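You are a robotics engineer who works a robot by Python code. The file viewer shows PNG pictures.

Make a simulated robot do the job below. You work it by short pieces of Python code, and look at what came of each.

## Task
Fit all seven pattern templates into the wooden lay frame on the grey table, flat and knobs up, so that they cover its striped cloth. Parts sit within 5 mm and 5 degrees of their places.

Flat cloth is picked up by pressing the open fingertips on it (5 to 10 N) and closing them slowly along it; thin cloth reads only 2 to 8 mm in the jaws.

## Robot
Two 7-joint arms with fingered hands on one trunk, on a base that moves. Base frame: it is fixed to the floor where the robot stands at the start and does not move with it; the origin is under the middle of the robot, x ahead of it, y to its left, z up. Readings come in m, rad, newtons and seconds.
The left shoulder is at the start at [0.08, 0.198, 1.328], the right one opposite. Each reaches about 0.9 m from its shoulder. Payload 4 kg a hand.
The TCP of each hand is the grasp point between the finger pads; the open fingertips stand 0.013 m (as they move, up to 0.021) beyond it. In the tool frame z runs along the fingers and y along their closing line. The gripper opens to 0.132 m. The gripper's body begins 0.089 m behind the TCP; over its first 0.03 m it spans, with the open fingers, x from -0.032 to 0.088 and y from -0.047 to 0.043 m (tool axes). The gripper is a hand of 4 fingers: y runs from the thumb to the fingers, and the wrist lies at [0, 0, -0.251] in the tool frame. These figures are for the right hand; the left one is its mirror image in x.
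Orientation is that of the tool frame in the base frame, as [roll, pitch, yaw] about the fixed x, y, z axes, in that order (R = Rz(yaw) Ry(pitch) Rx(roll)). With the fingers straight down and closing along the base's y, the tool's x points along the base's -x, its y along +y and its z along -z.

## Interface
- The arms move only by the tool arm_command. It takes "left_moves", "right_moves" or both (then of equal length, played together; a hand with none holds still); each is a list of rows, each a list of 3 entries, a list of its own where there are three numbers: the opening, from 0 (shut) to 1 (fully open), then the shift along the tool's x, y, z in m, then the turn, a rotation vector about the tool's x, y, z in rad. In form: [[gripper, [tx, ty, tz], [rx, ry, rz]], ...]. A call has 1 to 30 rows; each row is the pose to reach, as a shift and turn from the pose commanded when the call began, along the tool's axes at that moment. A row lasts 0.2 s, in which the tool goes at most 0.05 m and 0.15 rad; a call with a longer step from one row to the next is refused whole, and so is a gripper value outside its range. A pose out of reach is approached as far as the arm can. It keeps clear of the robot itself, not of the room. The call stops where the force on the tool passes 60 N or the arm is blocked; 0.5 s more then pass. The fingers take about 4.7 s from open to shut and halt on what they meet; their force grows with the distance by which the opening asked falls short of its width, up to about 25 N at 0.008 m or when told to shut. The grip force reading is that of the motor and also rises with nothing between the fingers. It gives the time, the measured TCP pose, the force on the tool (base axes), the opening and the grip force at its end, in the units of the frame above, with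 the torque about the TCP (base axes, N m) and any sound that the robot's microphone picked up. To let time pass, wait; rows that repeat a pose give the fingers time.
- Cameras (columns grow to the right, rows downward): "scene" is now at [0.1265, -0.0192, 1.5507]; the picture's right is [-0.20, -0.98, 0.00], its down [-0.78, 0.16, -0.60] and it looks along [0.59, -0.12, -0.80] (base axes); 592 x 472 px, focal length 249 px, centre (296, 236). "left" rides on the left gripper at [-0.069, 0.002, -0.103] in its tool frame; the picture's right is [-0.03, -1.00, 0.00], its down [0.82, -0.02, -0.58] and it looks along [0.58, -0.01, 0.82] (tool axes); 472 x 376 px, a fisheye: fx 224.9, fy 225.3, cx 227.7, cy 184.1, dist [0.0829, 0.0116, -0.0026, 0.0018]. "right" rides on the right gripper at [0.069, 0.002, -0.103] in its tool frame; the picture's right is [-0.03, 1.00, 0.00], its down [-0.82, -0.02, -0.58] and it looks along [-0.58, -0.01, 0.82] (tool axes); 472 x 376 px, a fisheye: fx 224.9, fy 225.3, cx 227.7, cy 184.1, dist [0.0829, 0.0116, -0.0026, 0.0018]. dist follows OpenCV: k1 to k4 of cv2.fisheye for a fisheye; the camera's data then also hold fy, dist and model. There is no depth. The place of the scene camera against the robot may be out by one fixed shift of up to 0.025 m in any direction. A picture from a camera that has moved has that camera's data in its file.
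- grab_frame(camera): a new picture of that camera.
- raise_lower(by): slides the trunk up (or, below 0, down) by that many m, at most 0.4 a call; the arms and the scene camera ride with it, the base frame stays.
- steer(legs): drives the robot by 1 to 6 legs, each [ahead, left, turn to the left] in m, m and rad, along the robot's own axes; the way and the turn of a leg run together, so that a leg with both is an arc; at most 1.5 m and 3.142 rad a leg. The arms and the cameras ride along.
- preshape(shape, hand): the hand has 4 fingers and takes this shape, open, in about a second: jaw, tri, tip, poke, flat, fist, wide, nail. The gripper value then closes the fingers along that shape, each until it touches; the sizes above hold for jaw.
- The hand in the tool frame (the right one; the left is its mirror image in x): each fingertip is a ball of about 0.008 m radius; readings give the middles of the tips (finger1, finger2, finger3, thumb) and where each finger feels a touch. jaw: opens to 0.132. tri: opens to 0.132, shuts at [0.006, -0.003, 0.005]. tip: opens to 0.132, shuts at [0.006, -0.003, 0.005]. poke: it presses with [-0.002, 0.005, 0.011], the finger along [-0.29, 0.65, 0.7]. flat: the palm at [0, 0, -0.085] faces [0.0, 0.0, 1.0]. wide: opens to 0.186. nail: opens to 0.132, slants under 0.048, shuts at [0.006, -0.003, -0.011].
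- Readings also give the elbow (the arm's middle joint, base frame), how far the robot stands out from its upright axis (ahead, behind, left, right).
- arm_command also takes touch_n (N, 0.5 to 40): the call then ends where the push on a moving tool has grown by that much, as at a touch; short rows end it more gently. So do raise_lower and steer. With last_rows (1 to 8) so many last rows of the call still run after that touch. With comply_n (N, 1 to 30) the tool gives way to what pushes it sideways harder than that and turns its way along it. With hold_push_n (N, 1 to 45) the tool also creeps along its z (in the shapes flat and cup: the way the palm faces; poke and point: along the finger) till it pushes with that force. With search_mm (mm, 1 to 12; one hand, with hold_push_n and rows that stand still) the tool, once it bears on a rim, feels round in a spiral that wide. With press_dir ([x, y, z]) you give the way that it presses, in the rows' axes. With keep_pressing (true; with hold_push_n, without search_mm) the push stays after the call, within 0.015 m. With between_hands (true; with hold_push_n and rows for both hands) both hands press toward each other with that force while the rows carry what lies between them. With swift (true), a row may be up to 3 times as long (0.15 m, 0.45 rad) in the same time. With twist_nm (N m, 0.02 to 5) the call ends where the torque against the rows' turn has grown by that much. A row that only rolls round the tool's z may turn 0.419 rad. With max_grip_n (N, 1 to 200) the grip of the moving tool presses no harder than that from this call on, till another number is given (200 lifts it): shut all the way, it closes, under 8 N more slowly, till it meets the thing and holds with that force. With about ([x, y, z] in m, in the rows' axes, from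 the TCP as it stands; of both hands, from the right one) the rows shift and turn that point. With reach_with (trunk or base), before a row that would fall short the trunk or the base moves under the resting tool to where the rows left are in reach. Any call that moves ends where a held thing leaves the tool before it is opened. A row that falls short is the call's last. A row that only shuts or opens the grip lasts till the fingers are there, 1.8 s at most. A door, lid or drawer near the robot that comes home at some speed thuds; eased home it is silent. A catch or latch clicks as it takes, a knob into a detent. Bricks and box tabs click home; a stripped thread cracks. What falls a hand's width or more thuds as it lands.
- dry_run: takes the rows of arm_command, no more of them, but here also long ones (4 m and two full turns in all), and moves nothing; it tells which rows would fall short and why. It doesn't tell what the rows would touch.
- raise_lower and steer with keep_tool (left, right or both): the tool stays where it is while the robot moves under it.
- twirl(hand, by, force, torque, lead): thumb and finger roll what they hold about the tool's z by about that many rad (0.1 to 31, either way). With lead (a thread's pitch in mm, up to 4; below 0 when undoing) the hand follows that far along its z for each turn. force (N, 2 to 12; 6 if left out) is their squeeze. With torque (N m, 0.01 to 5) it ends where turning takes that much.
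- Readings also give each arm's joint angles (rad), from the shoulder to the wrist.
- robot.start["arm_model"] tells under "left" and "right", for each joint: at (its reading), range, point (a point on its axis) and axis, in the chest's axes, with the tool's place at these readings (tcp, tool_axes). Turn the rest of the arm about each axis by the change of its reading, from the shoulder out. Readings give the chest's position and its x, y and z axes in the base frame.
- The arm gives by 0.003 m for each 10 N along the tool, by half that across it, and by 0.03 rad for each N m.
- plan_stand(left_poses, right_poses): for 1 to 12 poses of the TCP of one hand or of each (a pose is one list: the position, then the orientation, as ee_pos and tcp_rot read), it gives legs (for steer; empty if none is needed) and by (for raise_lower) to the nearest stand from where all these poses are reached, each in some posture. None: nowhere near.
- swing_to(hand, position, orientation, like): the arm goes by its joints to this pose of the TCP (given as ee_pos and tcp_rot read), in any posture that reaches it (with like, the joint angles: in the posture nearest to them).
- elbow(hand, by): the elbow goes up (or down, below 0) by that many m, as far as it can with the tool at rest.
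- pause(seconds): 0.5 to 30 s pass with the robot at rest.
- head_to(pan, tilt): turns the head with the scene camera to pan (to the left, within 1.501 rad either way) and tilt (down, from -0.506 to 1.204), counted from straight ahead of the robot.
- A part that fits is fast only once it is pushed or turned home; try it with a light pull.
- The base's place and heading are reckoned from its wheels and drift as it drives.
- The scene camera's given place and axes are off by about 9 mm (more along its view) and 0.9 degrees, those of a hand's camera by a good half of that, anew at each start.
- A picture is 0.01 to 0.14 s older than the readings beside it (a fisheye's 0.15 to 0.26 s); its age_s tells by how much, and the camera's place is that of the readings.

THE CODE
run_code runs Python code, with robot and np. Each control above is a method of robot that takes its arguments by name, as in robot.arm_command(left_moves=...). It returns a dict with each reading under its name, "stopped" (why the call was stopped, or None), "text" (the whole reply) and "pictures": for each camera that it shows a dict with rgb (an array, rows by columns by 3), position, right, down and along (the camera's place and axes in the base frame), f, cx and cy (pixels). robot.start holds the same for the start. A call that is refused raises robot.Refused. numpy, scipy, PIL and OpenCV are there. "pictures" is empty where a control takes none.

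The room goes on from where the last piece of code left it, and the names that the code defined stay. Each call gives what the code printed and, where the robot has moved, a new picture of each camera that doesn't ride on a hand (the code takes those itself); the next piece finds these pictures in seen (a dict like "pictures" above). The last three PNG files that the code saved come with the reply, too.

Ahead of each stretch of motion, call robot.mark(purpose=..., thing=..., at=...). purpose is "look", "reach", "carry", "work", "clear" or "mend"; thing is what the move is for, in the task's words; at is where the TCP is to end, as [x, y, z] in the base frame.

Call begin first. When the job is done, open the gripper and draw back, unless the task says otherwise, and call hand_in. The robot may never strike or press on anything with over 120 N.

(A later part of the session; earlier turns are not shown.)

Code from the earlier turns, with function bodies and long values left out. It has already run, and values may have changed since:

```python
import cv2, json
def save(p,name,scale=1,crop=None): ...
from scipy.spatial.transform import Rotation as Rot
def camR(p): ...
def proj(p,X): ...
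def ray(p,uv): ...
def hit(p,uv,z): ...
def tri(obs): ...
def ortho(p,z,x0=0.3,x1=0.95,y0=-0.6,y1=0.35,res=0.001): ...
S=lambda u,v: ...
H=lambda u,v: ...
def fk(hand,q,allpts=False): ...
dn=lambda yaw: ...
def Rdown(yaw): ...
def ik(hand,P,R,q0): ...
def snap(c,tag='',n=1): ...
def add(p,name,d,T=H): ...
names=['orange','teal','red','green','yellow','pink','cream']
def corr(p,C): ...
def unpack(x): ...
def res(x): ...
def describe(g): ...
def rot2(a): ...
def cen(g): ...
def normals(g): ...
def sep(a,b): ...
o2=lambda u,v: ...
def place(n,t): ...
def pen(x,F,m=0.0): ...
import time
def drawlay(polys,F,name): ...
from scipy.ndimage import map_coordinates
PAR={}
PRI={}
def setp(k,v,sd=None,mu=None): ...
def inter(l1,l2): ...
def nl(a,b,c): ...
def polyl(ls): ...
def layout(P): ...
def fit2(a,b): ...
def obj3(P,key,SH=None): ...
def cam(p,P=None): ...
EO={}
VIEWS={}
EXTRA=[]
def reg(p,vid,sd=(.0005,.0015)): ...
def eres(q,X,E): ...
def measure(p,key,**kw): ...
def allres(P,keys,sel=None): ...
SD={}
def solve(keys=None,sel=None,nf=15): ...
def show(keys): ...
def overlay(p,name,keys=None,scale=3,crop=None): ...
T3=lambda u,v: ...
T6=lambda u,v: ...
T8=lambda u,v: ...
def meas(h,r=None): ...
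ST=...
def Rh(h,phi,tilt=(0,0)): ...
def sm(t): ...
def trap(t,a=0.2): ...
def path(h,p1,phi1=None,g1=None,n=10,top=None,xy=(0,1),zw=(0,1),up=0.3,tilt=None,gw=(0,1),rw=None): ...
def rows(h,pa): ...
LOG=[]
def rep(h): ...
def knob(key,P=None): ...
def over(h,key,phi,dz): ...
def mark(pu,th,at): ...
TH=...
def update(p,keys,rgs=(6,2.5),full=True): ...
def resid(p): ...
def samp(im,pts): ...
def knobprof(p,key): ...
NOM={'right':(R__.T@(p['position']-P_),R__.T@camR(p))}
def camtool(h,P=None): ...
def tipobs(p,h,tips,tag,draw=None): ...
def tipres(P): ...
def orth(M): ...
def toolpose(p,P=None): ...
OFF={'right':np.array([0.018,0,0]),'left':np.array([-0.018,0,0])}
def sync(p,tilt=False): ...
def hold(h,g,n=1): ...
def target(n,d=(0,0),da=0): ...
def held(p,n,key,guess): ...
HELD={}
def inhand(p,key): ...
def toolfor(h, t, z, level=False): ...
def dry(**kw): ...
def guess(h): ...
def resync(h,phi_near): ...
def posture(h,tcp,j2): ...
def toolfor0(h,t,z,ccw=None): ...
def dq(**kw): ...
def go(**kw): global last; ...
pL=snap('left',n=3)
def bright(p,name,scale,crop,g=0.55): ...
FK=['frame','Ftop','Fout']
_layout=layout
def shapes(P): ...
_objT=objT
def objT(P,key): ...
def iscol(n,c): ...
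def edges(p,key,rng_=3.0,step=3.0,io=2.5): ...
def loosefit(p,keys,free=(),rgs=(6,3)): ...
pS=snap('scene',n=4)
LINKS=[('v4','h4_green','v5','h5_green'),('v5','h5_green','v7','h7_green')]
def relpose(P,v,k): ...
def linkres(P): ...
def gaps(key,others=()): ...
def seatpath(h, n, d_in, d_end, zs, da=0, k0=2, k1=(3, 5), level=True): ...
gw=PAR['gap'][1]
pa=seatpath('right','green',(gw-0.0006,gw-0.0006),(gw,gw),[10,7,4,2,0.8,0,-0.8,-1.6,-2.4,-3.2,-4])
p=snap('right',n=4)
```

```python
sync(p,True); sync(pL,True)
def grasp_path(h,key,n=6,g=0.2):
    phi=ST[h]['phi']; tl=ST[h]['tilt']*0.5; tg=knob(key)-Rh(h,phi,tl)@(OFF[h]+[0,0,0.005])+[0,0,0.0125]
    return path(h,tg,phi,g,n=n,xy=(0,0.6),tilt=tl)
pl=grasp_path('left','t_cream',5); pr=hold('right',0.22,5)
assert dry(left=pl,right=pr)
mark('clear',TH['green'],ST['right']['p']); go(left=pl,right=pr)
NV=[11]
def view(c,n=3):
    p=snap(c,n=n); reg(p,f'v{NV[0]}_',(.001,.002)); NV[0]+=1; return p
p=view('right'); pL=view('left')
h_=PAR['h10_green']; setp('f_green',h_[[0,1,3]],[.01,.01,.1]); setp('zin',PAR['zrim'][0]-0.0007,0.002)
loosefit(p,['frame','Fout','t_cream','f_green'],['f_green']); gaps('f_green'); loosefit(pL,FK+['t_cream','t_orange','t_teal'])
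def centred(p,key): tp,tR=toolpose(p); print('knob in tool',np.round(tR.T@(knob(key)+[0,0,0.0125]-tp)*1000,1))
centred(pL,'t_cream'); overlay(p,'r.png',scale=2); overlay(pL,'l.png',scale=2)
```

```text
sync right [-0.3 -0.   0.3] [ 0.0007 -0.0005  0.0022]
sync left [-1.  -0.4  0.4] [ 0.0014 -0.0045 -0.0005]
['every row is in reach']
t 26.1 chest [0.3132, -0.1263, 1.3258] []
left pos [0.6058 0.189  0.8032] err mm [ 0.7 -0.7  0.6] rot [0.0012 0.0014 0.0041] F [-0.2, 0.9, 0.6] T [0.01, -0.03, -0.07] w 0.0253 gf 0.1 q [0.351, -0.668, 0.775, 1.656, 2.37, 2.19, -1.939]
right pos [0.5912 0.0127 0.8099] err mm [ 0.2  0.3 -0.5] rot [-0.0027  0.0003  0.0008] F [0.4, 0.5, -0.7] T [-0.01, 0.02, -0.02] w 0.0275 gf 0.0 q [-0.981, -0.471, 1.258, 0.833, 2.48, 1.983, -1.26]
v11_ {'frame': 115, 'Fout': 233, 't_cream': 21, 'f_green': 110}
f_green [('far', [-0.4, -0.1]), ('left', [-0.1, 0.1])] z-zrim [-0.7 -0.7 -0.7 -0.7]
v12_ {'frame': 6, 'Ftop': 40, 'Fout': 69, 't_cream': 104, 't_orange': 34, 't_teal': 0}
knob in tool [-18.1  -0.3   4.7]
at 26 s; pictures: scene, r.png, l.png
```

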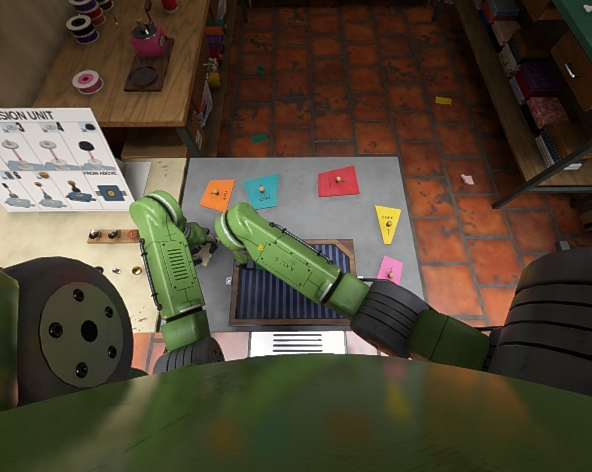

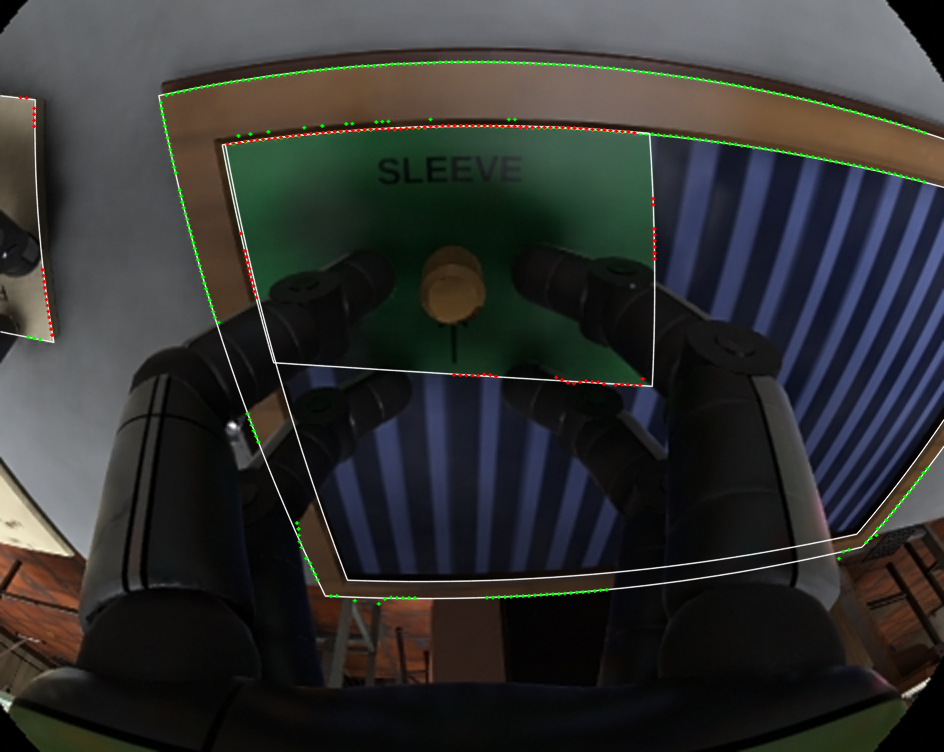

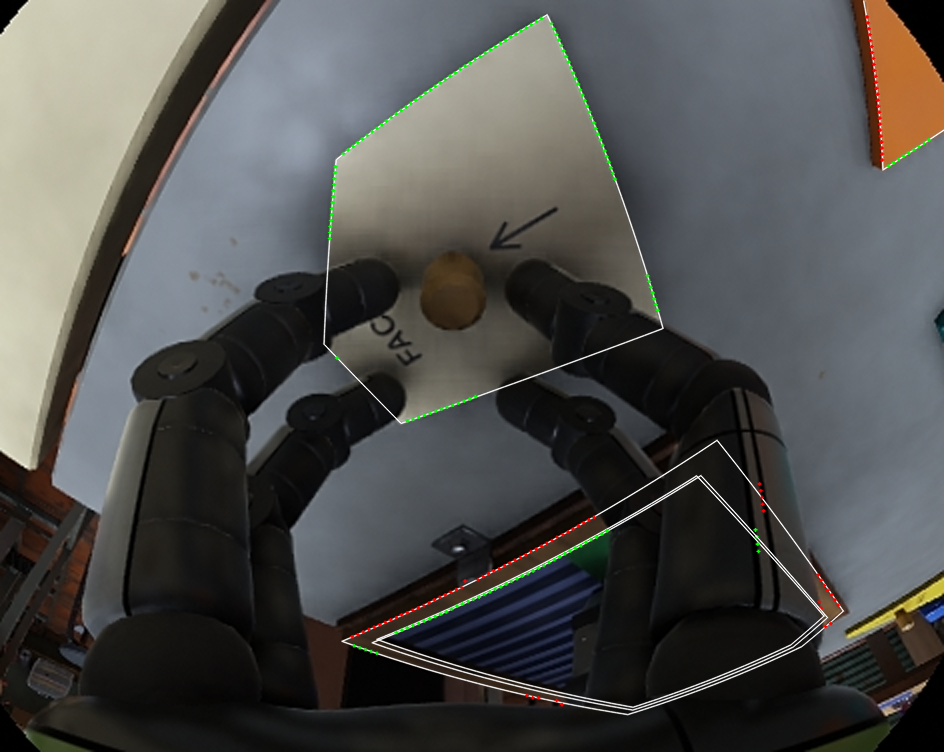

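```python
def W(h,xy,phi,z,g=0.2): return dict(p=np.r_[xy[:2],z]-Rh(h,phi)@OFF[h],phi=phi,tilt=np.zeros(2),g=g)
def kt(n):
    t=target(n); return t[:2]+rot2(t[2])@shapes(PAR)[n].mean(0)
def dphi(n): return (PAR['fpose'][2]-PAR['t_'+n][2]+np.pi)%(2*np.pi)-np.pi
for n in names: print(n,knob('t_'+n)[:2],kt(n),dphi(n))
def seq(steps):
    cur={h:ST[h] for h in ST}; o={'left':[],'right':[]}
    for h,w in steps:
        cur[h]=w
        for k in o: o[k].append(cur[k])
    return o
L_,R2='left','right'
base=[(R2,W(R2,kt('green'),6.39,.85)),(R2,W(R2,knob('t_yellow'),4.71,.835)),(L_,W(L_,knob('t_cream')+[0,-0.03,0],0.85,.855)),(L_,W(L_,[0.63,0],2.5,.86)),(L_,W(L_,kt('cream'),4.2,.81)),(L_,W(L_,kt('cream'),4.2,.85))]
for ph in (4.2,3.14,2.0):
    print(ph,dq(**seq(base+[(L_,W(L_,knob('t_red'),ph,.84)),(L_,W(L_,knob('t_red'),ph,.803)),(L_,W(L_,knob('t_red'),ph,.86)),(L_,W(L_,kt('red'),ph-1.65,.86)),(L_,W(L_,kt('red'),ph-1.65,.81))])))
for ph in (6.39,5.5):
    print('R red',dq(**seq([(R2,W(R2,kt('green'),6.39,.85)),(R2,W(R2,knob('t_red'),ph,.84)),(R2,W(R2,knob('t_red'),ph,.803)),(R2,W(R2,knob('t_red'),ph,.86)),(R2,W(R2,kt('red'),ph-1.65,.85)),(R2,W(R2,kt('red'),ph-1.65,.81))])))
for ph in (4.0,3.14): print('R pink',dq(**seq([(R2,W(R2,kt('green'),6.39,.85)),(R2,W(R2,[0.66,-0.2],5,.84)),(R2,W(R2,knob('t_pink'),ph,.83)),(R2,W(R2,knob('t_pink'),ph,.803)),(R2,W(R2,knob('t_pink'),ph,.835))])))
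```

```text
orange [0.8096 0.1886] [ 0.6118 -0.1035] 1.7295061796727476
teal [0.8309 0.0406] [ 0.5086 -0.1428] 2.863702267543845
red [ 0.8944 -0.2054] [0.5014 0.0114] -1.655188284576409
green [ 0.7581 -0.2208] [0.6057 0.0127] -3.106175232449022
yellow [ 0.7501 -0.3682] [ 0.5048 -0.0662] 0.09874730015995503
pink [ 0.5867 -0.3663] [ 0.5133 -0.2251] -2.720477654834696
cream [0.617  0.2032] [ 0.6189 -0.2035] -2.92364203874886
4.2 left hand would fall short: row 8 (row 8: the arm is stretched; short by 0.01 m and 0.0 rad; the last pose is in reach with the trunk moved by 0.1 m; with reach_with the robot looks for a place from which the rows are in reach)
3.14 left hand would fall short: row 7, 8, 9 (row 7: the arm is stretched; short by 0.005 m and 0.017 rad; the last pose is in reach with the trunk moved by 0.05 m; with reach_with the robot looks for a place from which the rows are in reach)
2.0 left hand would fall short: row 7, 8, 9 (row 7: the arm is stretched; short by 0.004 m and 0.017 rad; the last pose is in reach with the trunk moved by -0.05 m; with reach_with the robot looks for a place from which the rows are in reach)
R red every row is in reach
R red every row is in reach
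R pink right hand would fall short: row 3, 4, 5 (row 3: the arm would meet the robot's body; short by 0.036 m and 0.192 rad; the last pose is in reach with the trunk moved by -0.05 m; with reach_with the robot looks for a place from which the rows are in reach)
R pink every row is in reach
at 26 s; pictures: scene
```

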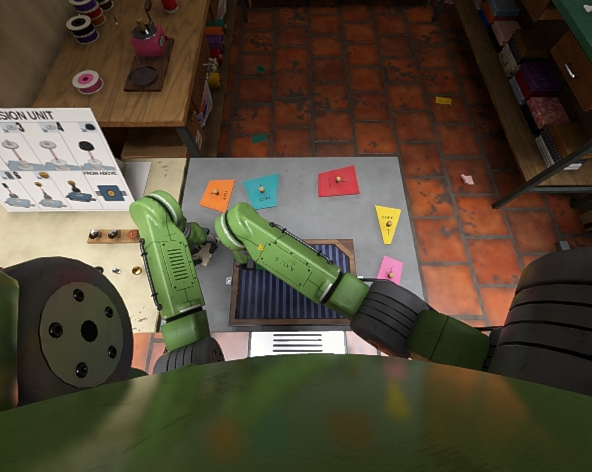

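```python
for ph in (6.39,5.5,4.9):
  for dy in (0.015,0.03,0.045):
    k=kt('red')+[0,dy]
    print(ph,dy,dq(**seq([(R2,W(R2,kt('green'),6.39,.85)),(R2,W(R2,knob('t_red'),ph,.84)),(R2,W(R2,knob('t_red'),ph,.803)),(R2,W(R2,knob('t_red'),ph,.86)),(R2,W(R2,k,ph-1.65,.855)),(R2,W(R2,k,ph-1.65,.81))]))[:110])
```

```text
6.39 0.015 every row is in reach
6.39 0.03 right hand would fall short: row 6 (row 6: the arm would meet the other arm; short by 0.027 m and 0.0 rad; the
6.39 0.045 right hand would fall short: row 5, 6 (row 5: the arm would meet the other arm; short by 0.015 m and 0.052 rad
5.5 0.015 every row is in reach
5.5 0.03 every row is in reach
5.5 0.045 right hand would fall short: row 6 (row 6: the arm would meet the other arm; short by 0.034 m and 0.0 rad; the
4.9 0.015 every row is in reach
4.9 0.03 every row is in reach
4.9 0.045 every row is in reach
at 26 s; pictures: scene
```

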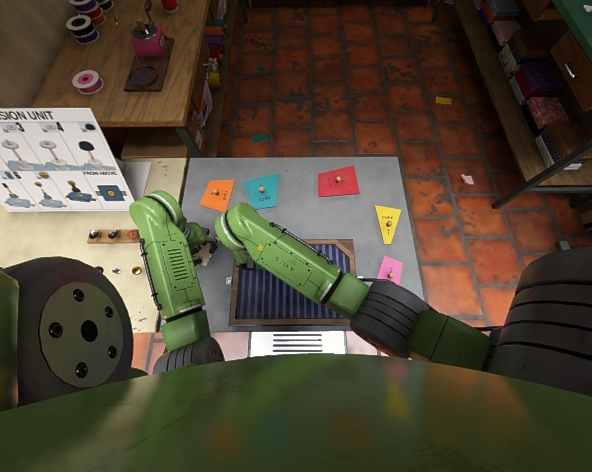

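```python
def travel(h,key,phi,n,top=0.848,dz=0.048,g=0.24,up=None):
    tg=over(h,key,phi,dz); up=up or 4.0/n
    return path(h,tg,phi,g,n=n,top=top,up=up,xy=(up*0.55,1),tilt=(0,0))
sync(p,True)
pr=travel('right','t_red',4.9,18); assert dry(right=pr)
print(np.array([w['p']-ST['right']['p'] for w in pr[:6]])*1000)
mark('reach',TH['red'],pr[-1]['p']); go(right=pr)
p=view('right'); loosefit(p,['Fout','Ftop','t_red','t_teal','t_yellow','t_orange']); centred(p,'t_red'); resid(p); overlay(p,'r.png',scale=2)
```

```text
sync right [-0.2  0.1 -0.2] [0.0004 0.0008 0.0007]
['every row is in reach']
[[  0.       0.       5.8962]
 [  0.       0.      18.8677]
 [  1.8327  -1.2221  31.8393]
 [  9.2779  -6.1867  37.7355]
 [ 22.4501 -14.9704  37.7355]
 [ 41.3495 -27.573   37.7355]]
t 30.0 chest [0.3146, -0.1271, 1.3269] []
right pos [ 0.8923 -0.1877  0.8334] err mm [ 1.2 -0.   0.2] rot [ 0.0024 -0.0022 -0.0078] F [0.2, 0.0, 0.0] T [-0.02, 0.03, -0.02] w 0.0295 gf 0.1 q [-0.161, 0.154, 0.869, 0.609, 2.484, 1.993, -0.581]
v13_ {'Fout': 35, 'Ftop': 28, 't_red': 175, 't_teal': 70, 't_yellow': 0, 't_orange': 34}
knob in tool [16.8 -1.8 36.5]
v13_ Fout [(0, 2, -0.02, 0.45), (2, 8, 0.14, 0.45), (3, 24, -0.17, 0.45), (4, 1, 0.38, 0.45)]
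v13_ t_red [(0, 48, 0.05, 0.3), (1, 61, -0.05, 0.3), (2, 48, 0.04, 0.3), (3, 18, -0.02, 0.3)]
v13_ t_teal [(0, 6, -0.02, 0.3), (1, 32, 0.04, 0.45), (2, 14, 0.08, 0.3), (3, 18, -0.02, 0.3)]
v13_ t_orange [(0, 7, -0.05, 0.3), (1, 16, 0.12, 0.45), (2, 3, -0.05, 0.3), (3, 8, 0.07, 0.3)]
v13_ Ftop [(2, 5, -0.01, 0.3), (3, 23, 0.05, 0.3)]
at 30 s; pictures: scene, r.png
```

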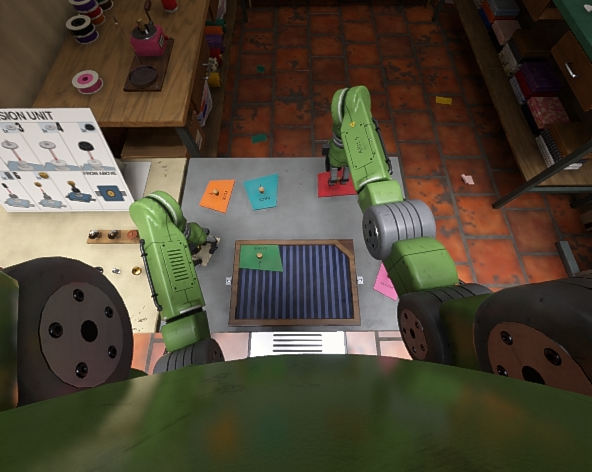

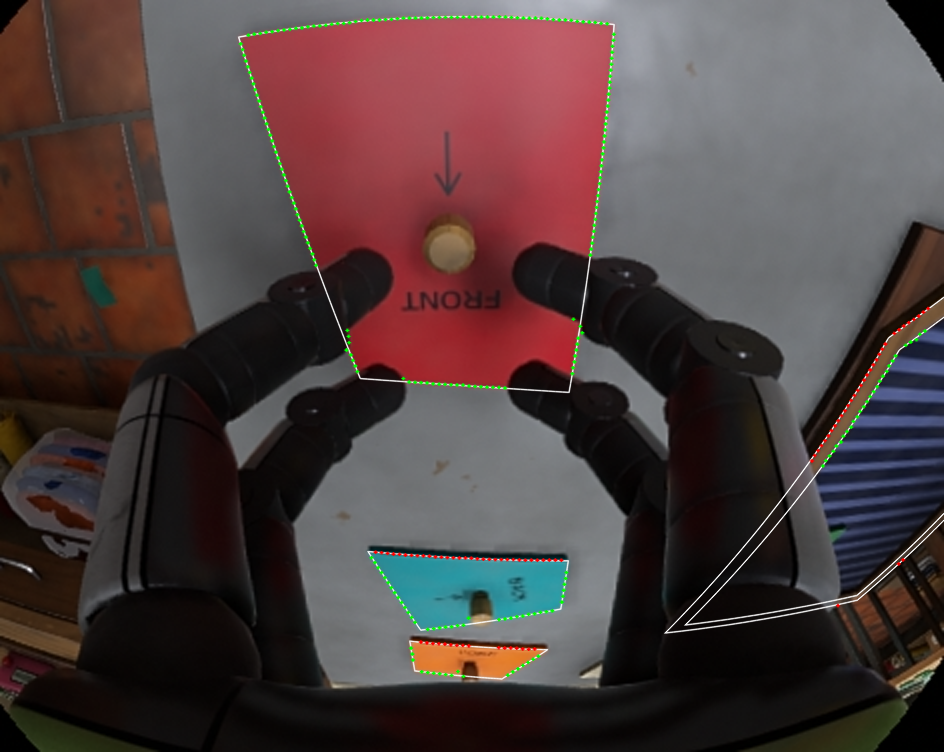

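```python
for k in [k for k in EO if k[0] in('v10','v11_') and k[1]=='frame']: EO.pop(k)
LINKS.append(('v7','h7_green','v10','h10_green')); PRI['h10_green']=(PRI['h10_green'][0]*[1,1,1,1,0,0],np.array([.01,.01,.01,.2,.004,.004]))
def big():
    t0=time.time(); c=solve([k for k in PAR if not(k[0]=='p' and len(k)==3)],nf=4); print(c,round(time.time()-t0)); show(['zt','zrim','zin','fdim','gap'])
big(); centred(p,'t_red')
def pick(h,n,p,others):
    sync(p,True); pa=grasp_path(h,'t_'+n,5); assert dry(**{h:pa})
    mark('reach',TH[n],pa[-1]['p']); assert go(**{h:pa})
    p=view(h,2); loosefit(p,['t_'+n]+others); tp,tR=toolpose(p); e=tR.T@(knob('t_'+n)+[0,0,0.0125]-tp)-OFF[h]-[0,0,.005]; print('off mm',np.round(e*1000,1))
    assert abs(e[0])<0.0018 and abs(e[1])<0.0025 and abs(e[2])<0.003
    return pinch(h,n,others)
def pinch(h,n,others):
    go(**{h:hold(h,0.0,1)},max_grip_n=10); return afterpinch(h,n,others)
def afterpinch(h,n,others):
    p=view(h); t=PAR['t_'+n]; k='h'+p['vid'][1:]+n; setp(k,[t[0],t[1],PAR['zt'][0],t[2],0,0],[.01,.01,.001,.2,.004,.004])
    loosefit(p,[k]+others,[k]); inhand(p,k); sync(p,True); return p,k
p,hk=pick('right','red',p,['t_teal','t_orange','Fout','Ftop']); overlay(p,'r.png',scale=2)
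```

```text
(np.float64(846.3730030407243), 6338) 5
zt [0.7852] +- [0.0004]
zrim [0.794] +- [0.0004]
zin [0.7932] +- [0.0005]
fdim [0.2119 0.3223 0.0405 0.0405] +- [0.0005 0.0005 0.0003 0.0003]
gap [0.0004 0.0014] +- [0.0001 0.0003]
knob in tool [16.8 -1.8 36.4]
sync right [-1.5 -1.8  0.9] [ 0.0018 -0.0017  0.0061]
['every row is in reach']
t 31.5 chest [0.3147, -0.1271, 1.3269] []
right pos [ 0.8924 -0.187   0.803 ] err mm [1.3 0.9 0.3] rot [-0.      0.0016 -0.011 ] F [0.8, -0.8, 0.3] T [0.02, -0.01, -0.04] w 0.0268 gf 0.0 q [-0.164, 0.201, 0.763, 0.592, 2.536, 1.888, -0.527]
v14_ {'t_red': 135, 't_teal': 70, 't_orange': 7, 'Fout': 30, 'Ftop': 26}
off mm [-1.2  0.9 -0.5]
t 33.4 chest [0.3146, -0.127, 1.3269] ['left_mean force: [-0.03, 0.09, 0.15]', 'right_mean force: [-0.14, 0.02, 0.23]', 'right_touch: [[0.0166, 0.0081, 0.0055], -, -, [0.0168, -0.0066, 0.0059]]']
right pos [ 0.8923 -0.1866  0.8032] err mm [1.2 1.3 0.5] rot [ 0.0004 -0.0005 -0.011 ] F [0.0, 0.2, 0.5] T [0.02, 0.02, 0.0] w 0.0049 gf 5.6 q [-0.166, 0.199, 0.764, 0.593, 2.536, 1.888, -0.527]
v15_ {'h15_red': 131, 't_teal': 69, 't_orange': 7, 'Fout': 33, 'Ftop': 27}
in hand knob [0.0168 0.0004 0.017 ] pose [ 0.8942 -0.2082  0.7852  1.7501  0.0002 -0.0005] sd [0.0011 0.001  0.0004 0.0048 0.0026 0.0038]
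sync right [ 0.3 -0.9 -0.5] [ 0.0008 -0.0046 -0.0159]
at 33 s; pictures: scene, r.png
```

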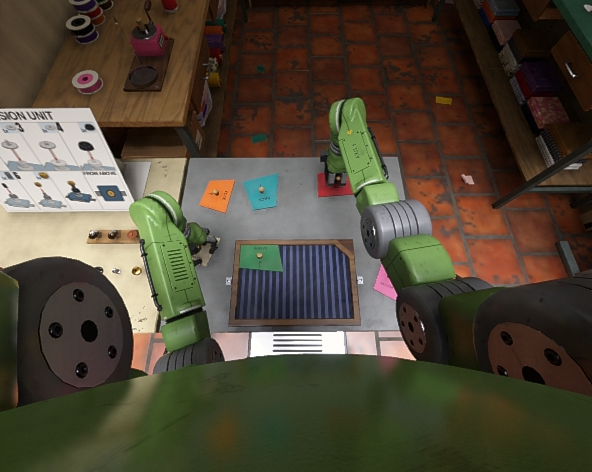

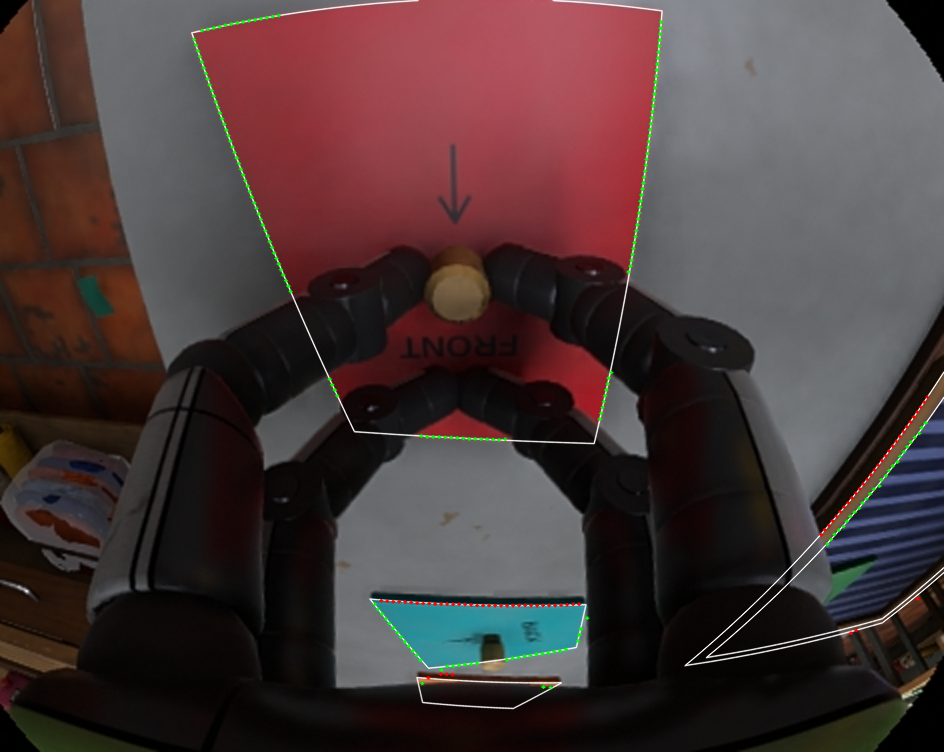

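```python
for v in VIEWS: print(v,np.round(PAR[v]*1000,1),VIEWS[v].get('age_s'))
for i in range(3):
    q=snap('right'); print(q['age_s'],q['position']-p['position'],Rot.from_matrix(camR(q)@camR(p).T).as_rotvec(),cv2.phaseCorrelate(np.float32(q['rgb'][280:350,170:300].sum(2)),np.float32(p['rgb'][280:350,170:300].sum(2))))
for v,i in (('v13_',-3),('v14_',-2),('v15_',-1)):
    h,s,P_,R=LOG[i]; q=VIEWS[v]; print(R.T@(q['position']-P_)-NOM[h][0],Rot.from_matrix(camR(q)@(R@NOM[h][1]).T).as_rotvec())
```

```text
v0scene [-0.1  0.1  0.2  0.3  0.8 -0.3] 0.135
v1scene [-0.1 -0.1 -0.  -0.1 -0.7 -0.2] 0.14
v0left [ 0.5 -0.1 -0.1  0.  -0.7  0.5] 0.203
v1left [ 0.8 -0.3 -0.9 -1.3 -0.2 -0.5] 0.207
v0right [-0.4 -0.  -0.2  0.   0.2  0.7] 0.182
v1right [ 0.9  1.2  0.8  1.  -1.   0.2] 0.187
v2 [ 1.1 -1.3  0.7 -0.2 -1.1 -2.1] 0.195
v3 [ 0.6  0.1  1.1  0.8  0.6 -2.3] 0.179
v4 [ 0.2 -0.1  0.   1.  -0.7 -1.2] 0.179
v5 [-1.3 -0.3  0.1 -1.  -1.2 -0.2] 0.187
v6 [-0.1  1.4  0.6  0.9 -0.6 -0.4] 0.208
v7 [-0.1 -0.6  0.  -1.9  0.6 -1.5] 0.166
v8 [ 0.5  1.  -0.9 -1.2 -0.9 -0.4] 0.187
v9 [ 0.   0.  -0.1  0.1 -0.1  0.2] 0.12
v10 [ 0.  -0.9 -0.6 -0.6 -0.2 -0.6] 0.17
v11_ [-0.1 -1.  -0.5 -0.2 -0.1 -0.4] 0.184
v12_ [-0.4  0.3 -0.2  0.9  1.8 -2.2] 0.205
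v13_ [-2.1  0.6  0.4 -0.   0.8 12.1] 0.169
v14_ [-0.2 -1.6  0.   0.6 -1.3 -0.6] 0.186
v15_ [-1.5 -2.  -0.1  1.3 -3.7 -4. ] 0.186
0.186 [0. 0. 0.] [0. 0. 0.] ((0.5065289285943209, 0.009611885734500447), 1.0013515217314042)
0.186 [0. 0. 0.] [0. 0. 0.] ((0.5212589328330353, 0.0032319483028544482), 0.996765623465487)
0.186 [0. 0. 0.] [0. 0. 0.] ((0.4923887913487306, -0.003261244064873381), 1.001697183047793)
[ 0.0022  0.0001 -0.0003] [-0.0006 -0.0003  0.0019]
[0.0002 0.0002 0.0008] [-0.0008 -0.0018 -0.0012]
[0.0002 0.0001 0.0009] [-0.001  -0.0004 -0.0009]
at 33 s; pictures: none, as the robot has not moved
```

```python
PRI['v13_'][1][:]=[.003,.003,.003,.003,.003,.015]; PRI['v14_'][1][:3]=.002
def arc(h,p1,phi1,g1,n,top,nup=4,ndown=6,nend=2,nstart=2,via=None):
    s=ST[h]; i=np.arange(1,n+1); t=(i-nstart)/(n-nend-nstart); a=trap(t,0.3); b=trap(t,0.14); p0=s['p']; p1=np.array(p1,float)
    P=p0+a[:,None]*(p1-p0)
    if via is not None: P[:,:2]+=(4*a*(1-a))[:,None]*np.array(via)
    d=np.clip((i-(n-ndown))/ndown,0,1); d=sm(1-(1-d)**1.35)
    P[:,2]=p0[2]+(top-p0[2])*sm(i/nup)+(p1[2]-top)*d
    return [dict(p=P[k],phi=s['phi']+b[k]*(phi1-s['phi']),tilt=s['tilt']*(1-a[k]),g=g1) for k in range(n)]
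def clearance(h,n,pa,keys):
    # least height of the carried plate's underside over any knob that it passes
    Rr,tr=HELD[h]; g=shapes(PAR)[n]; m=(1,None)
    for a,b in zip([ST[h]]+pa[:-1],pa):
        for f in (.33,.66,1):
            R=Rh(h,a['phi']+f*(b['phi']-a['phi'])); X=(np.c_[g,np.zeros(len(g))]@Rr.T+tr)@R.T+a['p']+f*(b['p']-a['p']); nn=normals(X[:,:2])
            for k in keys:
                K=knob(k)
                if (nn@K[:2]-(X[:,:2]*nn).sum(1)).max()<0.018: m=min(m,(round(X[:,2].min()-0.006-K[2]-0.02,4),k))
    print('clearance',m); return m[0]
ST['right']['phi']+=0.005; ST['right']['tilt']*=0.5
gw=PAR['gap'][1]
tg,phi=toolfor0('right',target('red',(-gw+0.0006,gw-0.0006)),PAR['zrim'][0]+0.013,False)
pr=arc('right',tg,phi,0.0,26,ST['right']['p'][2]+0.052,nup=6,ndown=7,nend=2); assert clearance('right','red',pr,['f_green','t_teal'])>0.008 and dry(right=pr)
mark('carry',TH['red'],tg); go(right=pr)
def hover(h,n,prev,others,free=()):
    p=view(h,4); k='h'+p['vid'][1:]+n; held(p,n,k,guess(h))
    for rg in (8,4): measure(p,k,rng_=rg); solve([k],sel=lambda v,kk:v==p['vid'])
    Ra,ta=relpose(PAR,*prev); Rb,tb=relpose(PAR,p['vid'],k); Rc=camR(cam(p)); print('moved in hand (free fit)',np.round(Rc@(tb-ta)*1000,1),Rc@Rot.from_matrix(Rb@Ra.T).as_rotvec(),SD[k])
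    loosefit(p,[k]+others,[k]+list(free)); gaps(k,[o for o in others if o[:2]=='f_']); resid(p); return p,k
prev=(p['vid'],hk); p,hk=hover('right','red',prev,FK+['f_green','t_teal','t_orange']); overlay(p,'r.png')
```

```text
clearance (np.float64(0.0128), 'f_green')
['every row is in reach']
t 38.8 chest [0.3136, -0.1241, 1.3284] ['right_touch: [[0.0165, 0.0089, 0.0048], -, -, [0.0171, -0.0071, 0.0052]]']
right pos [0.5187 0.016  0.825 ] err mm [1.2 2.2 1. ] rot [-0.0069  0.0023  0.0041] F [0.4, 0.2, -0.6] T [0.01, -0.03, 0.0] w 0.006 gf 9.9 q [-1.162, -0.347, 0.773, 1.408, 2.279, 2.332, 1.864]
moved in hand (free fit) [0.2 0.  0.1] [-0.001  -0.0049 -0.0005] [0.0002 0.0005 0.0002 0.0024 0.0188 0.0039]
v16_ {'h16_red': 109, 'frame': 0, 'Ftop': 61, 'Fout': 90, 'f_green': 51, 't_teal': 48, 't_orange': 9}
h16_red [('near', [0.1, 0.3]), ('left', [-1.1, -0.7]), ('f_green', 3.7)] z-zrim [15.6 15.7 16.1 16. ]
v16_ h16_red [(0, 43, 0.01, 0.3), (1, 15, 0.01, 0.3), (2, 38, -0.01, 0.3), (3, 13, -0.0, 0.3)]
v16_ Fout [(0, 7, -0.13, 0.3), (2, 12, 0.1, 0.3), (3, 42, 0.07, 0.3), (4, 29, 0.07, 0.3)]
v16_ f_green [(0, 28, -0.2, 0.5), (1, 4, -0.22, 0.5), (2, 11, 0.46, 0.5), (3, 8, -0.04, 0.5)]
v16_ t_teal [(0, 15, 0.11, 0.45), (1, 7, -0.05, 0.3), (2, 17, 0.01, 0.3), (3, 9, 0.26, 0.64)]
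v16_ t_orange [(1, 5, -0.05, 0.45), (2, 4, 0.07, 0.3)]
v16_ Ftop [(0, 23, 0.52, 0.68), (3, 36, 0.41, 0.68), (4, 2, -0.15, 0.68)]
at 39 s; pictures: scene, r.png
```

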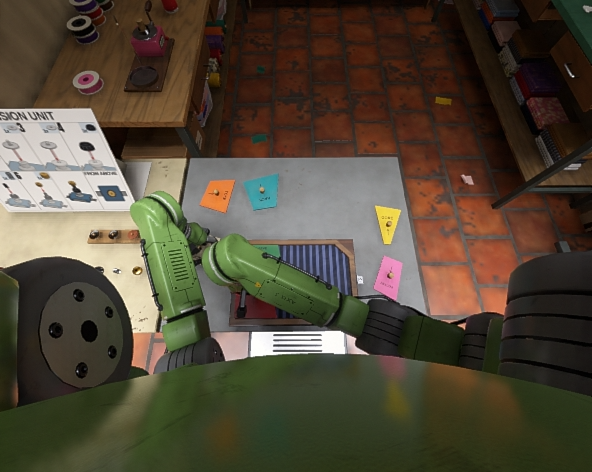

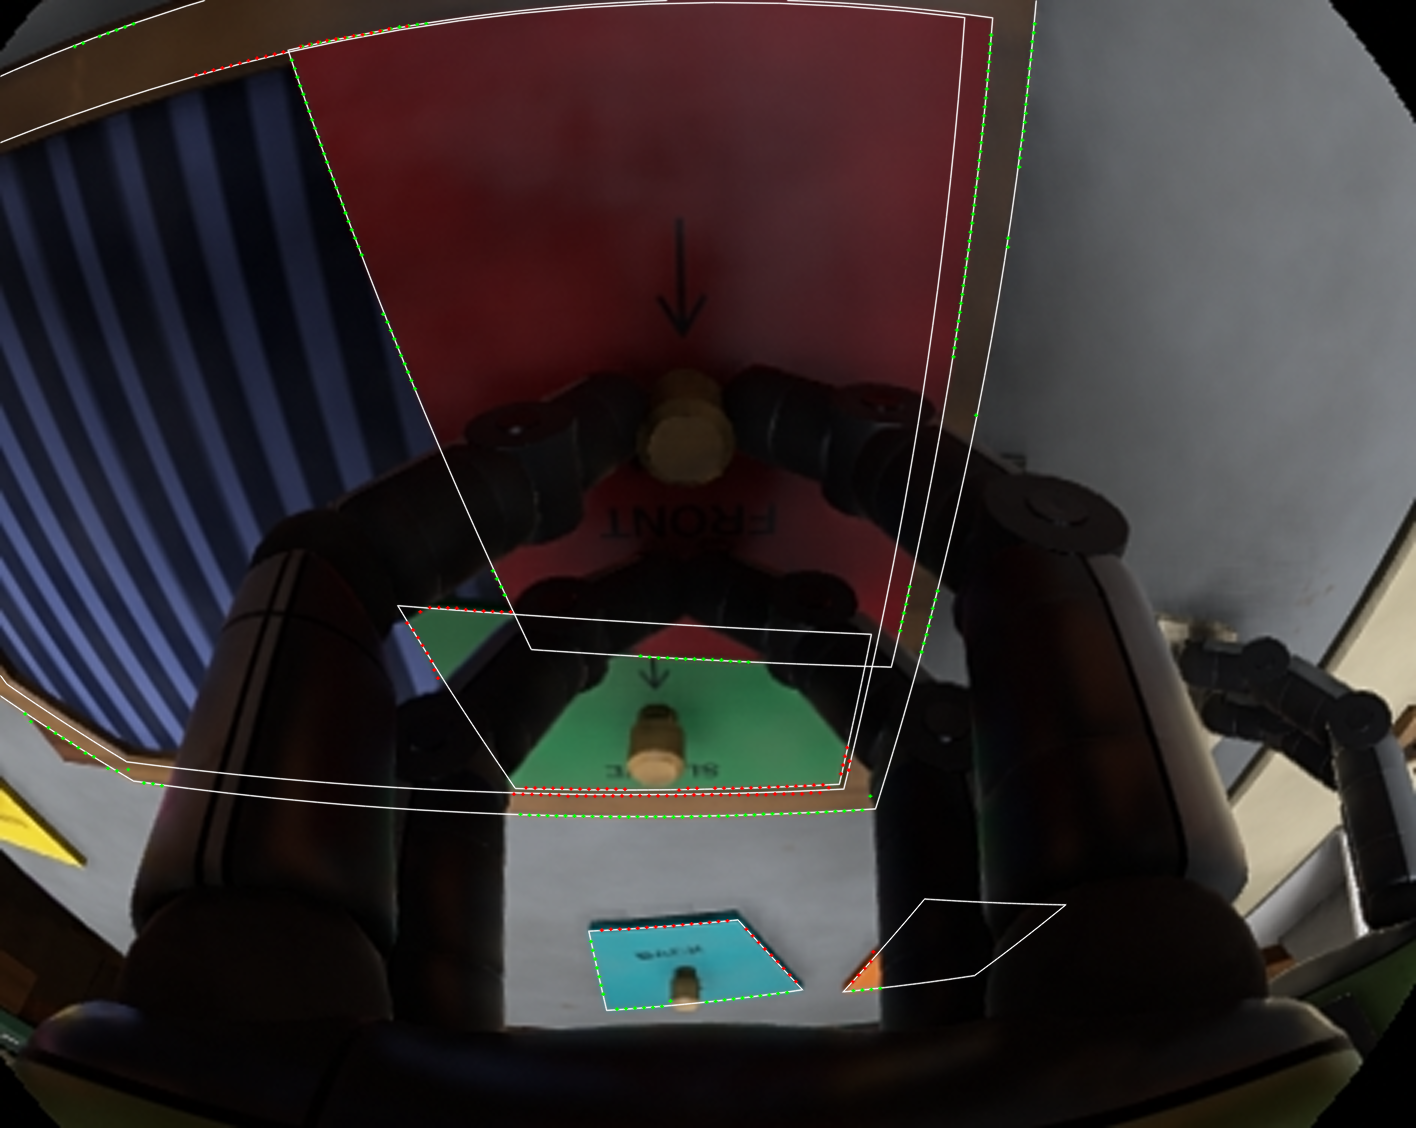

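```python
LINKS.append((*prev,p['vid'],hk)); big(); gaps(hk,['f_green']); gaps('f_green')
def seat(h,n,p,hk,d_in,d_end,others,da=0,free=()):
    inhand(p,hk); sync(p,True); z0=(PAR[hk][2]-PAR['zrim'][0])*1000
    pa=seatpath(h,n,d_in,d_end,[(z0+7.5)/2+0.5,7.5,4.5,2.2,0.8,-0.2,-1.0,-1.8,-2.6,-3.4],da=da)
    print(np.round(np.array([pa[i]['p']-ST[h]['p'] for i in (1,5)])*1000,1),pa[-1]['phi']-ST[h]['phi'],pa[-1]['tilt']-ST[h]['tilt']); assert dry(**{h:pa})
    mark('carry',TH[n],pa[6]['p']); go(**{h:pa},touch_n=3)
    return hover(h,n,(p['vid'],hk),others,free)
gw=PAR['gap'][1]
prev=(p['vid'],hk); p,hk=seat('right','red',p,hk,(-gw+0.0007,gw-0.0007),(-gw,gw),['Fout','Ftop','f_green','t_teal']); bright(p,'r.png',3,None)
```

```text
(np.float64(967.2771494631056), 7277) 7
zt [0.7854] +- [0.0004]
zrim [0.7942] +- [0.0004]
zin [0.793] +- [0.0004]
fdim [0.2115 0.3218 0.0403 0.0403] +- [0.0004 0.0005 0.0002 0.0003]
gap [0.0005 0.0011] +- [0.0001 0.0003]
h16_red [('near', [0.1, 0.2]), ('left', [-1.4, -1.2]), ('f_green', 3.3)] z-zrim [14.9 14.7 15.3 15.4]
f_green [('far', [-0.1, -0.1]), ('left', [-0.2, -0.2])] z-zrim [-1.2 -1.2 -1.2 -1.2]
in hand knob [0.0167 0.0004 0.0168] pose [ 0.4977  0.0143  0.8093  0.1029 -0.0055 -0.002 ] sd [0.0004 0.0004 0.0005 0.0024 0.0064 0.0031]
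sync right [-0.3  1.9  2. ] [-0.0085  0.002   0.0029]
[[  0.8  -2.   -7.6]
 [  0.   -1.4 -15.3]] -0.0016210010765340677 [0.0039 0.0014]
['every row is in reach']
t 41.1 chest [0.3134, -0.1243, 1.3284] ['right_touch: [[0.0164, 0.0084, 0.0049], -, -, [0.0167, -0.0067, 0.0055]]', "stopped in row 9 (right hand): the force on the tool changed by as much as was asked; the commanded pose now lies on the row's line, as far along as the tool got"]
right pos [0.5183 0.0152 0.8101] err mm [0. 0. 0.] rot [ 0. -0. -0.] F [-1.4, -0.3, 0.7] T [0.0, -0.01, 0.03] w 0.0062 gf 9.9 q [-1.159, -0.335, 0.719, 1.417, 2.33, 2.262, 1.916]
moved in hand (free fit) [ 0.2 -0.5  0.6] [0.009  0.0011 0.0029] [0.0002 0.0005 0.0002 0.0022 0.019  0.0044]
v17_ {'h17_red': 99, 'Fout': 79, 'Ftop': 97, 'f_green': 69, 't_teal': 48}
h17_red [('near', [0.6, 0.2]), ('left', [0.5, 0.1]), ('f_green', 2.8)] z-zrim [-0.2 -0.5 -1.4 -0.9]
v17_ h17_red [(0, 49, -0.0, 0.3), (1, 16, 0.03, 0.3), (2, 19, 0.0, 0.3), (3, 15, 0.03, 0.3)]
v17_ Fout [(0, 3, -0.16, 0.3), (2, 8, -0.01, 0.3), (3, 45, 0.01, 0.3), (4, 23, 0.03, 0.3)]
v17_ f_green [(0, 29, -0.03, 0.5), (1, 6, 0.1, 0.5), (2, 27, 0.07, 0.5), (3, 7, 0.31, 0.5)]
v17_ t_teal [(0, 15, -0.0, 0.45), (1, 7, 0.03, 0.3), (2, 18, -0.67, 0.3), (3, 8, -0.06, 0.45)]
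v17_ Ftop [(0, 18, 0.23, 0.68), (3, 30, -1.34, 0.68), (4, 49, 0.05, 0.68)]
at 41 s; pictures: scene, r.png
```

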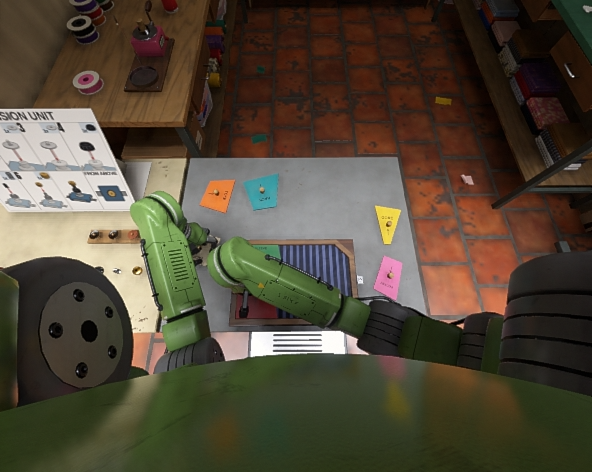

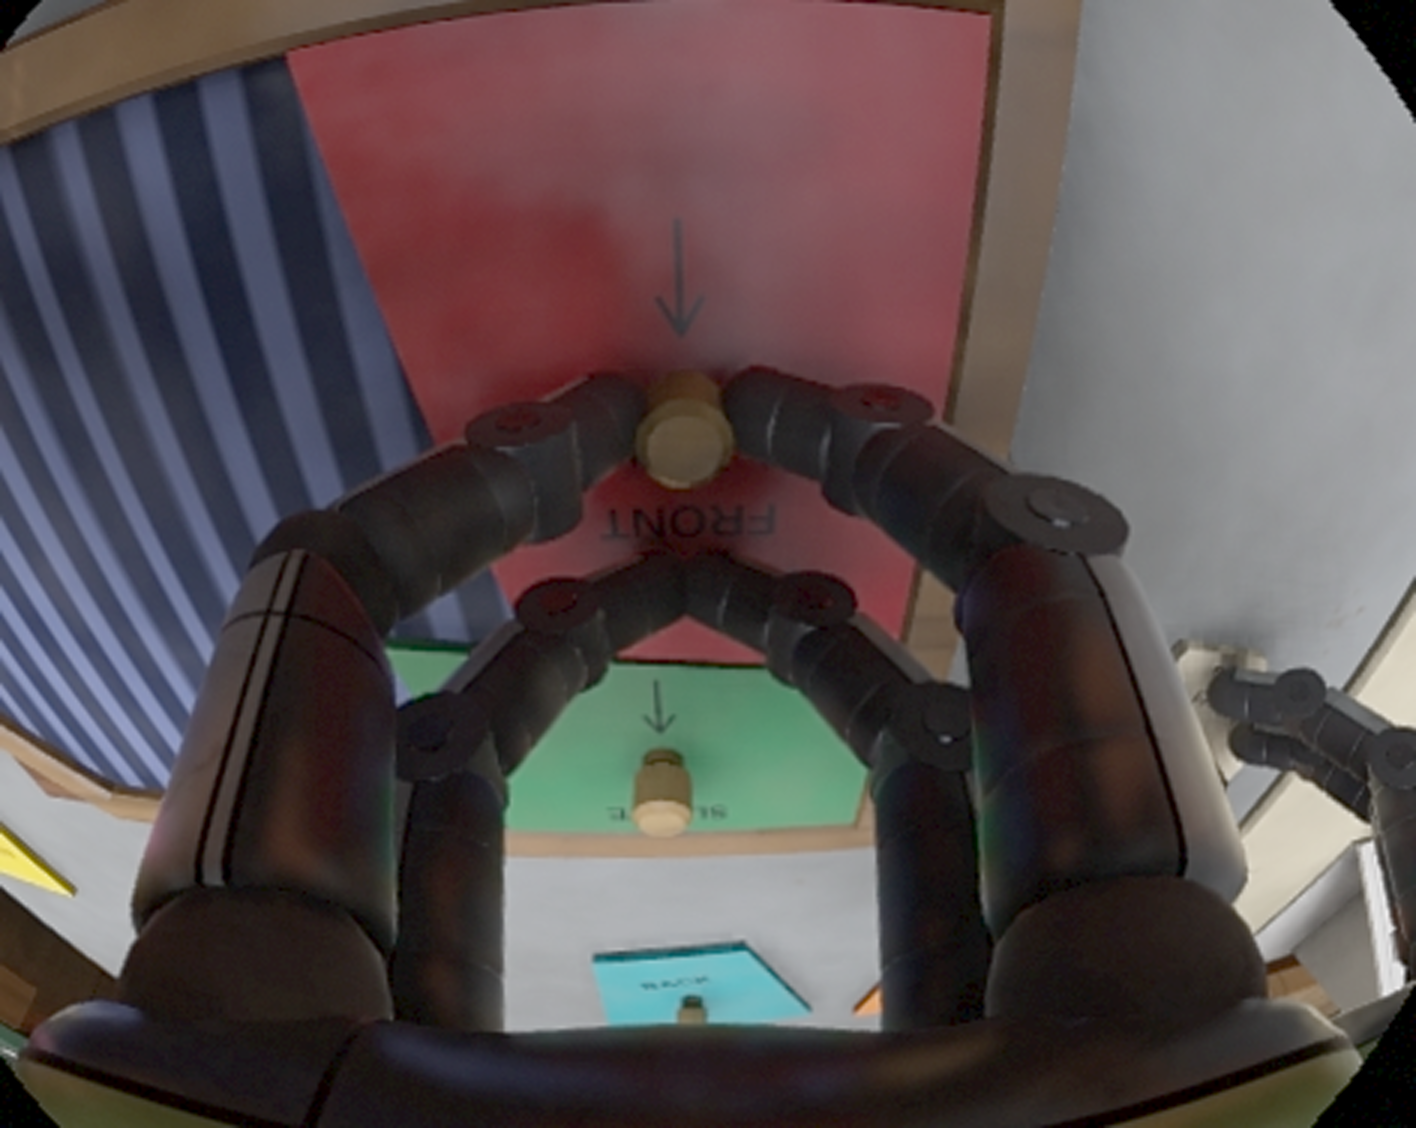

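```python
def offs(p,n):
    tp,tR=toolpose(p); e=tR.T@(knob('t_'+n)+[0,0,0.0125]-tp)-OFF[p['cam']]-[0,0,.005]; print('off mm',np.round(e*1000,1)); return abs(e[0])<0.002 and abs(e[1])<0.0025 and abs(e[2])<0.003
def landed(prev,p,hk,n):
    PRI[hk]=(PRI[hk][0]*[1,1,1,1,0,0],np.array([.01,.01,.01,.2,.003,.003])); setp('f_'+n,PAR[hk][[0,1,3]],[.005,.005,.05])
landed(prev,p,hk,'red')
pL=view('left'); loosefit(pL,['Fout','Ftop','t_cream','t_orange']); ok=offs(pL,'cream')
if ok:
    mark('clear',TH['red'],ST['right']['p']); go(right=hold('right',0.22),left=hold('left',0.0),max_grip_n=10)
    p=view('right'); loosefit(p,['Fout','Ftop','f_green','f_red','t_teal'],['f_red']); gaps('f_red',['f_green'])
    pL,hkL=afterpinch('left','cream',['Fout','Ftop','t_orange']); overlay(p,'r.png',scale=2); overlay(pL,'l.png',scale=2)
```

```text
v18_ {'Fout': 40, 'Ftop': 21, 't_cream': 122, 't_orange': 34}
off mm [-0.7 -0.3 -0.1]
t 42.7 chest [0.3136, -0.1242, 1.3284] ['left_mean force: [-0.11, 0.12, 0.11]', 'left_touch: [[-0.0179, 0.0082, 0.0049], -, -, [-0.0178, -0.0079, 0.0052]]', 'right_mean force: [-0.28, -0.17, 0.38]']
left pos [0.6065 0.19   0.8018] err mm [ 1.4  0.3 -0.8] rot [0.0012 0.0014 0.0041] F [0.8, 0.8, -0.1] T [0.01, 0.0, 0.0] w 0.0072 gf 9.8 q [0.351, -0.653, 0.742, 1.676, 2.367, 2.196, -1.941]
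right pos [0.5185 0.0153 0.8099] err mm [ 0.2  0.1 -0.2] rot [ 0. -0. -0.] F [-0.5, 0.5, -0.8] T [0.04, 0.0, -0.01] w 0.028 gf 0.0 q [-1.159, -0.335, 0.717, 1.417, 2.33, 2.26, 1.916]
v19_ {'Fout': 94, 'Ftop': 99, 'f_green': 92, 'f_red': 87, 't_teal': 48}
f_red [('near', [0.9, 0.8]), ('left', [-0.1, -0.3]), ('f_green', 2.5)] z-zrim [-1.2 -1.2 -1.2 -1.2]
v20_ {'h20_cream': 117, 'Fout': 31, 'Ftop': 7, 't_orange': 34}
in hand knob [-0.0184  0.0005  0.0162] pose [0.6228 0.1998 0.7864 3.028  0.0006 0.0057] sd [0.0007 0.0004 0.0005 0.0036 0.0037 0.0036]
sync left [-0.8 -0.1 -0. ] [-0.0009 -0.0051  0.0018]
at 43 s; pictures: scene, r.png, l.png
```

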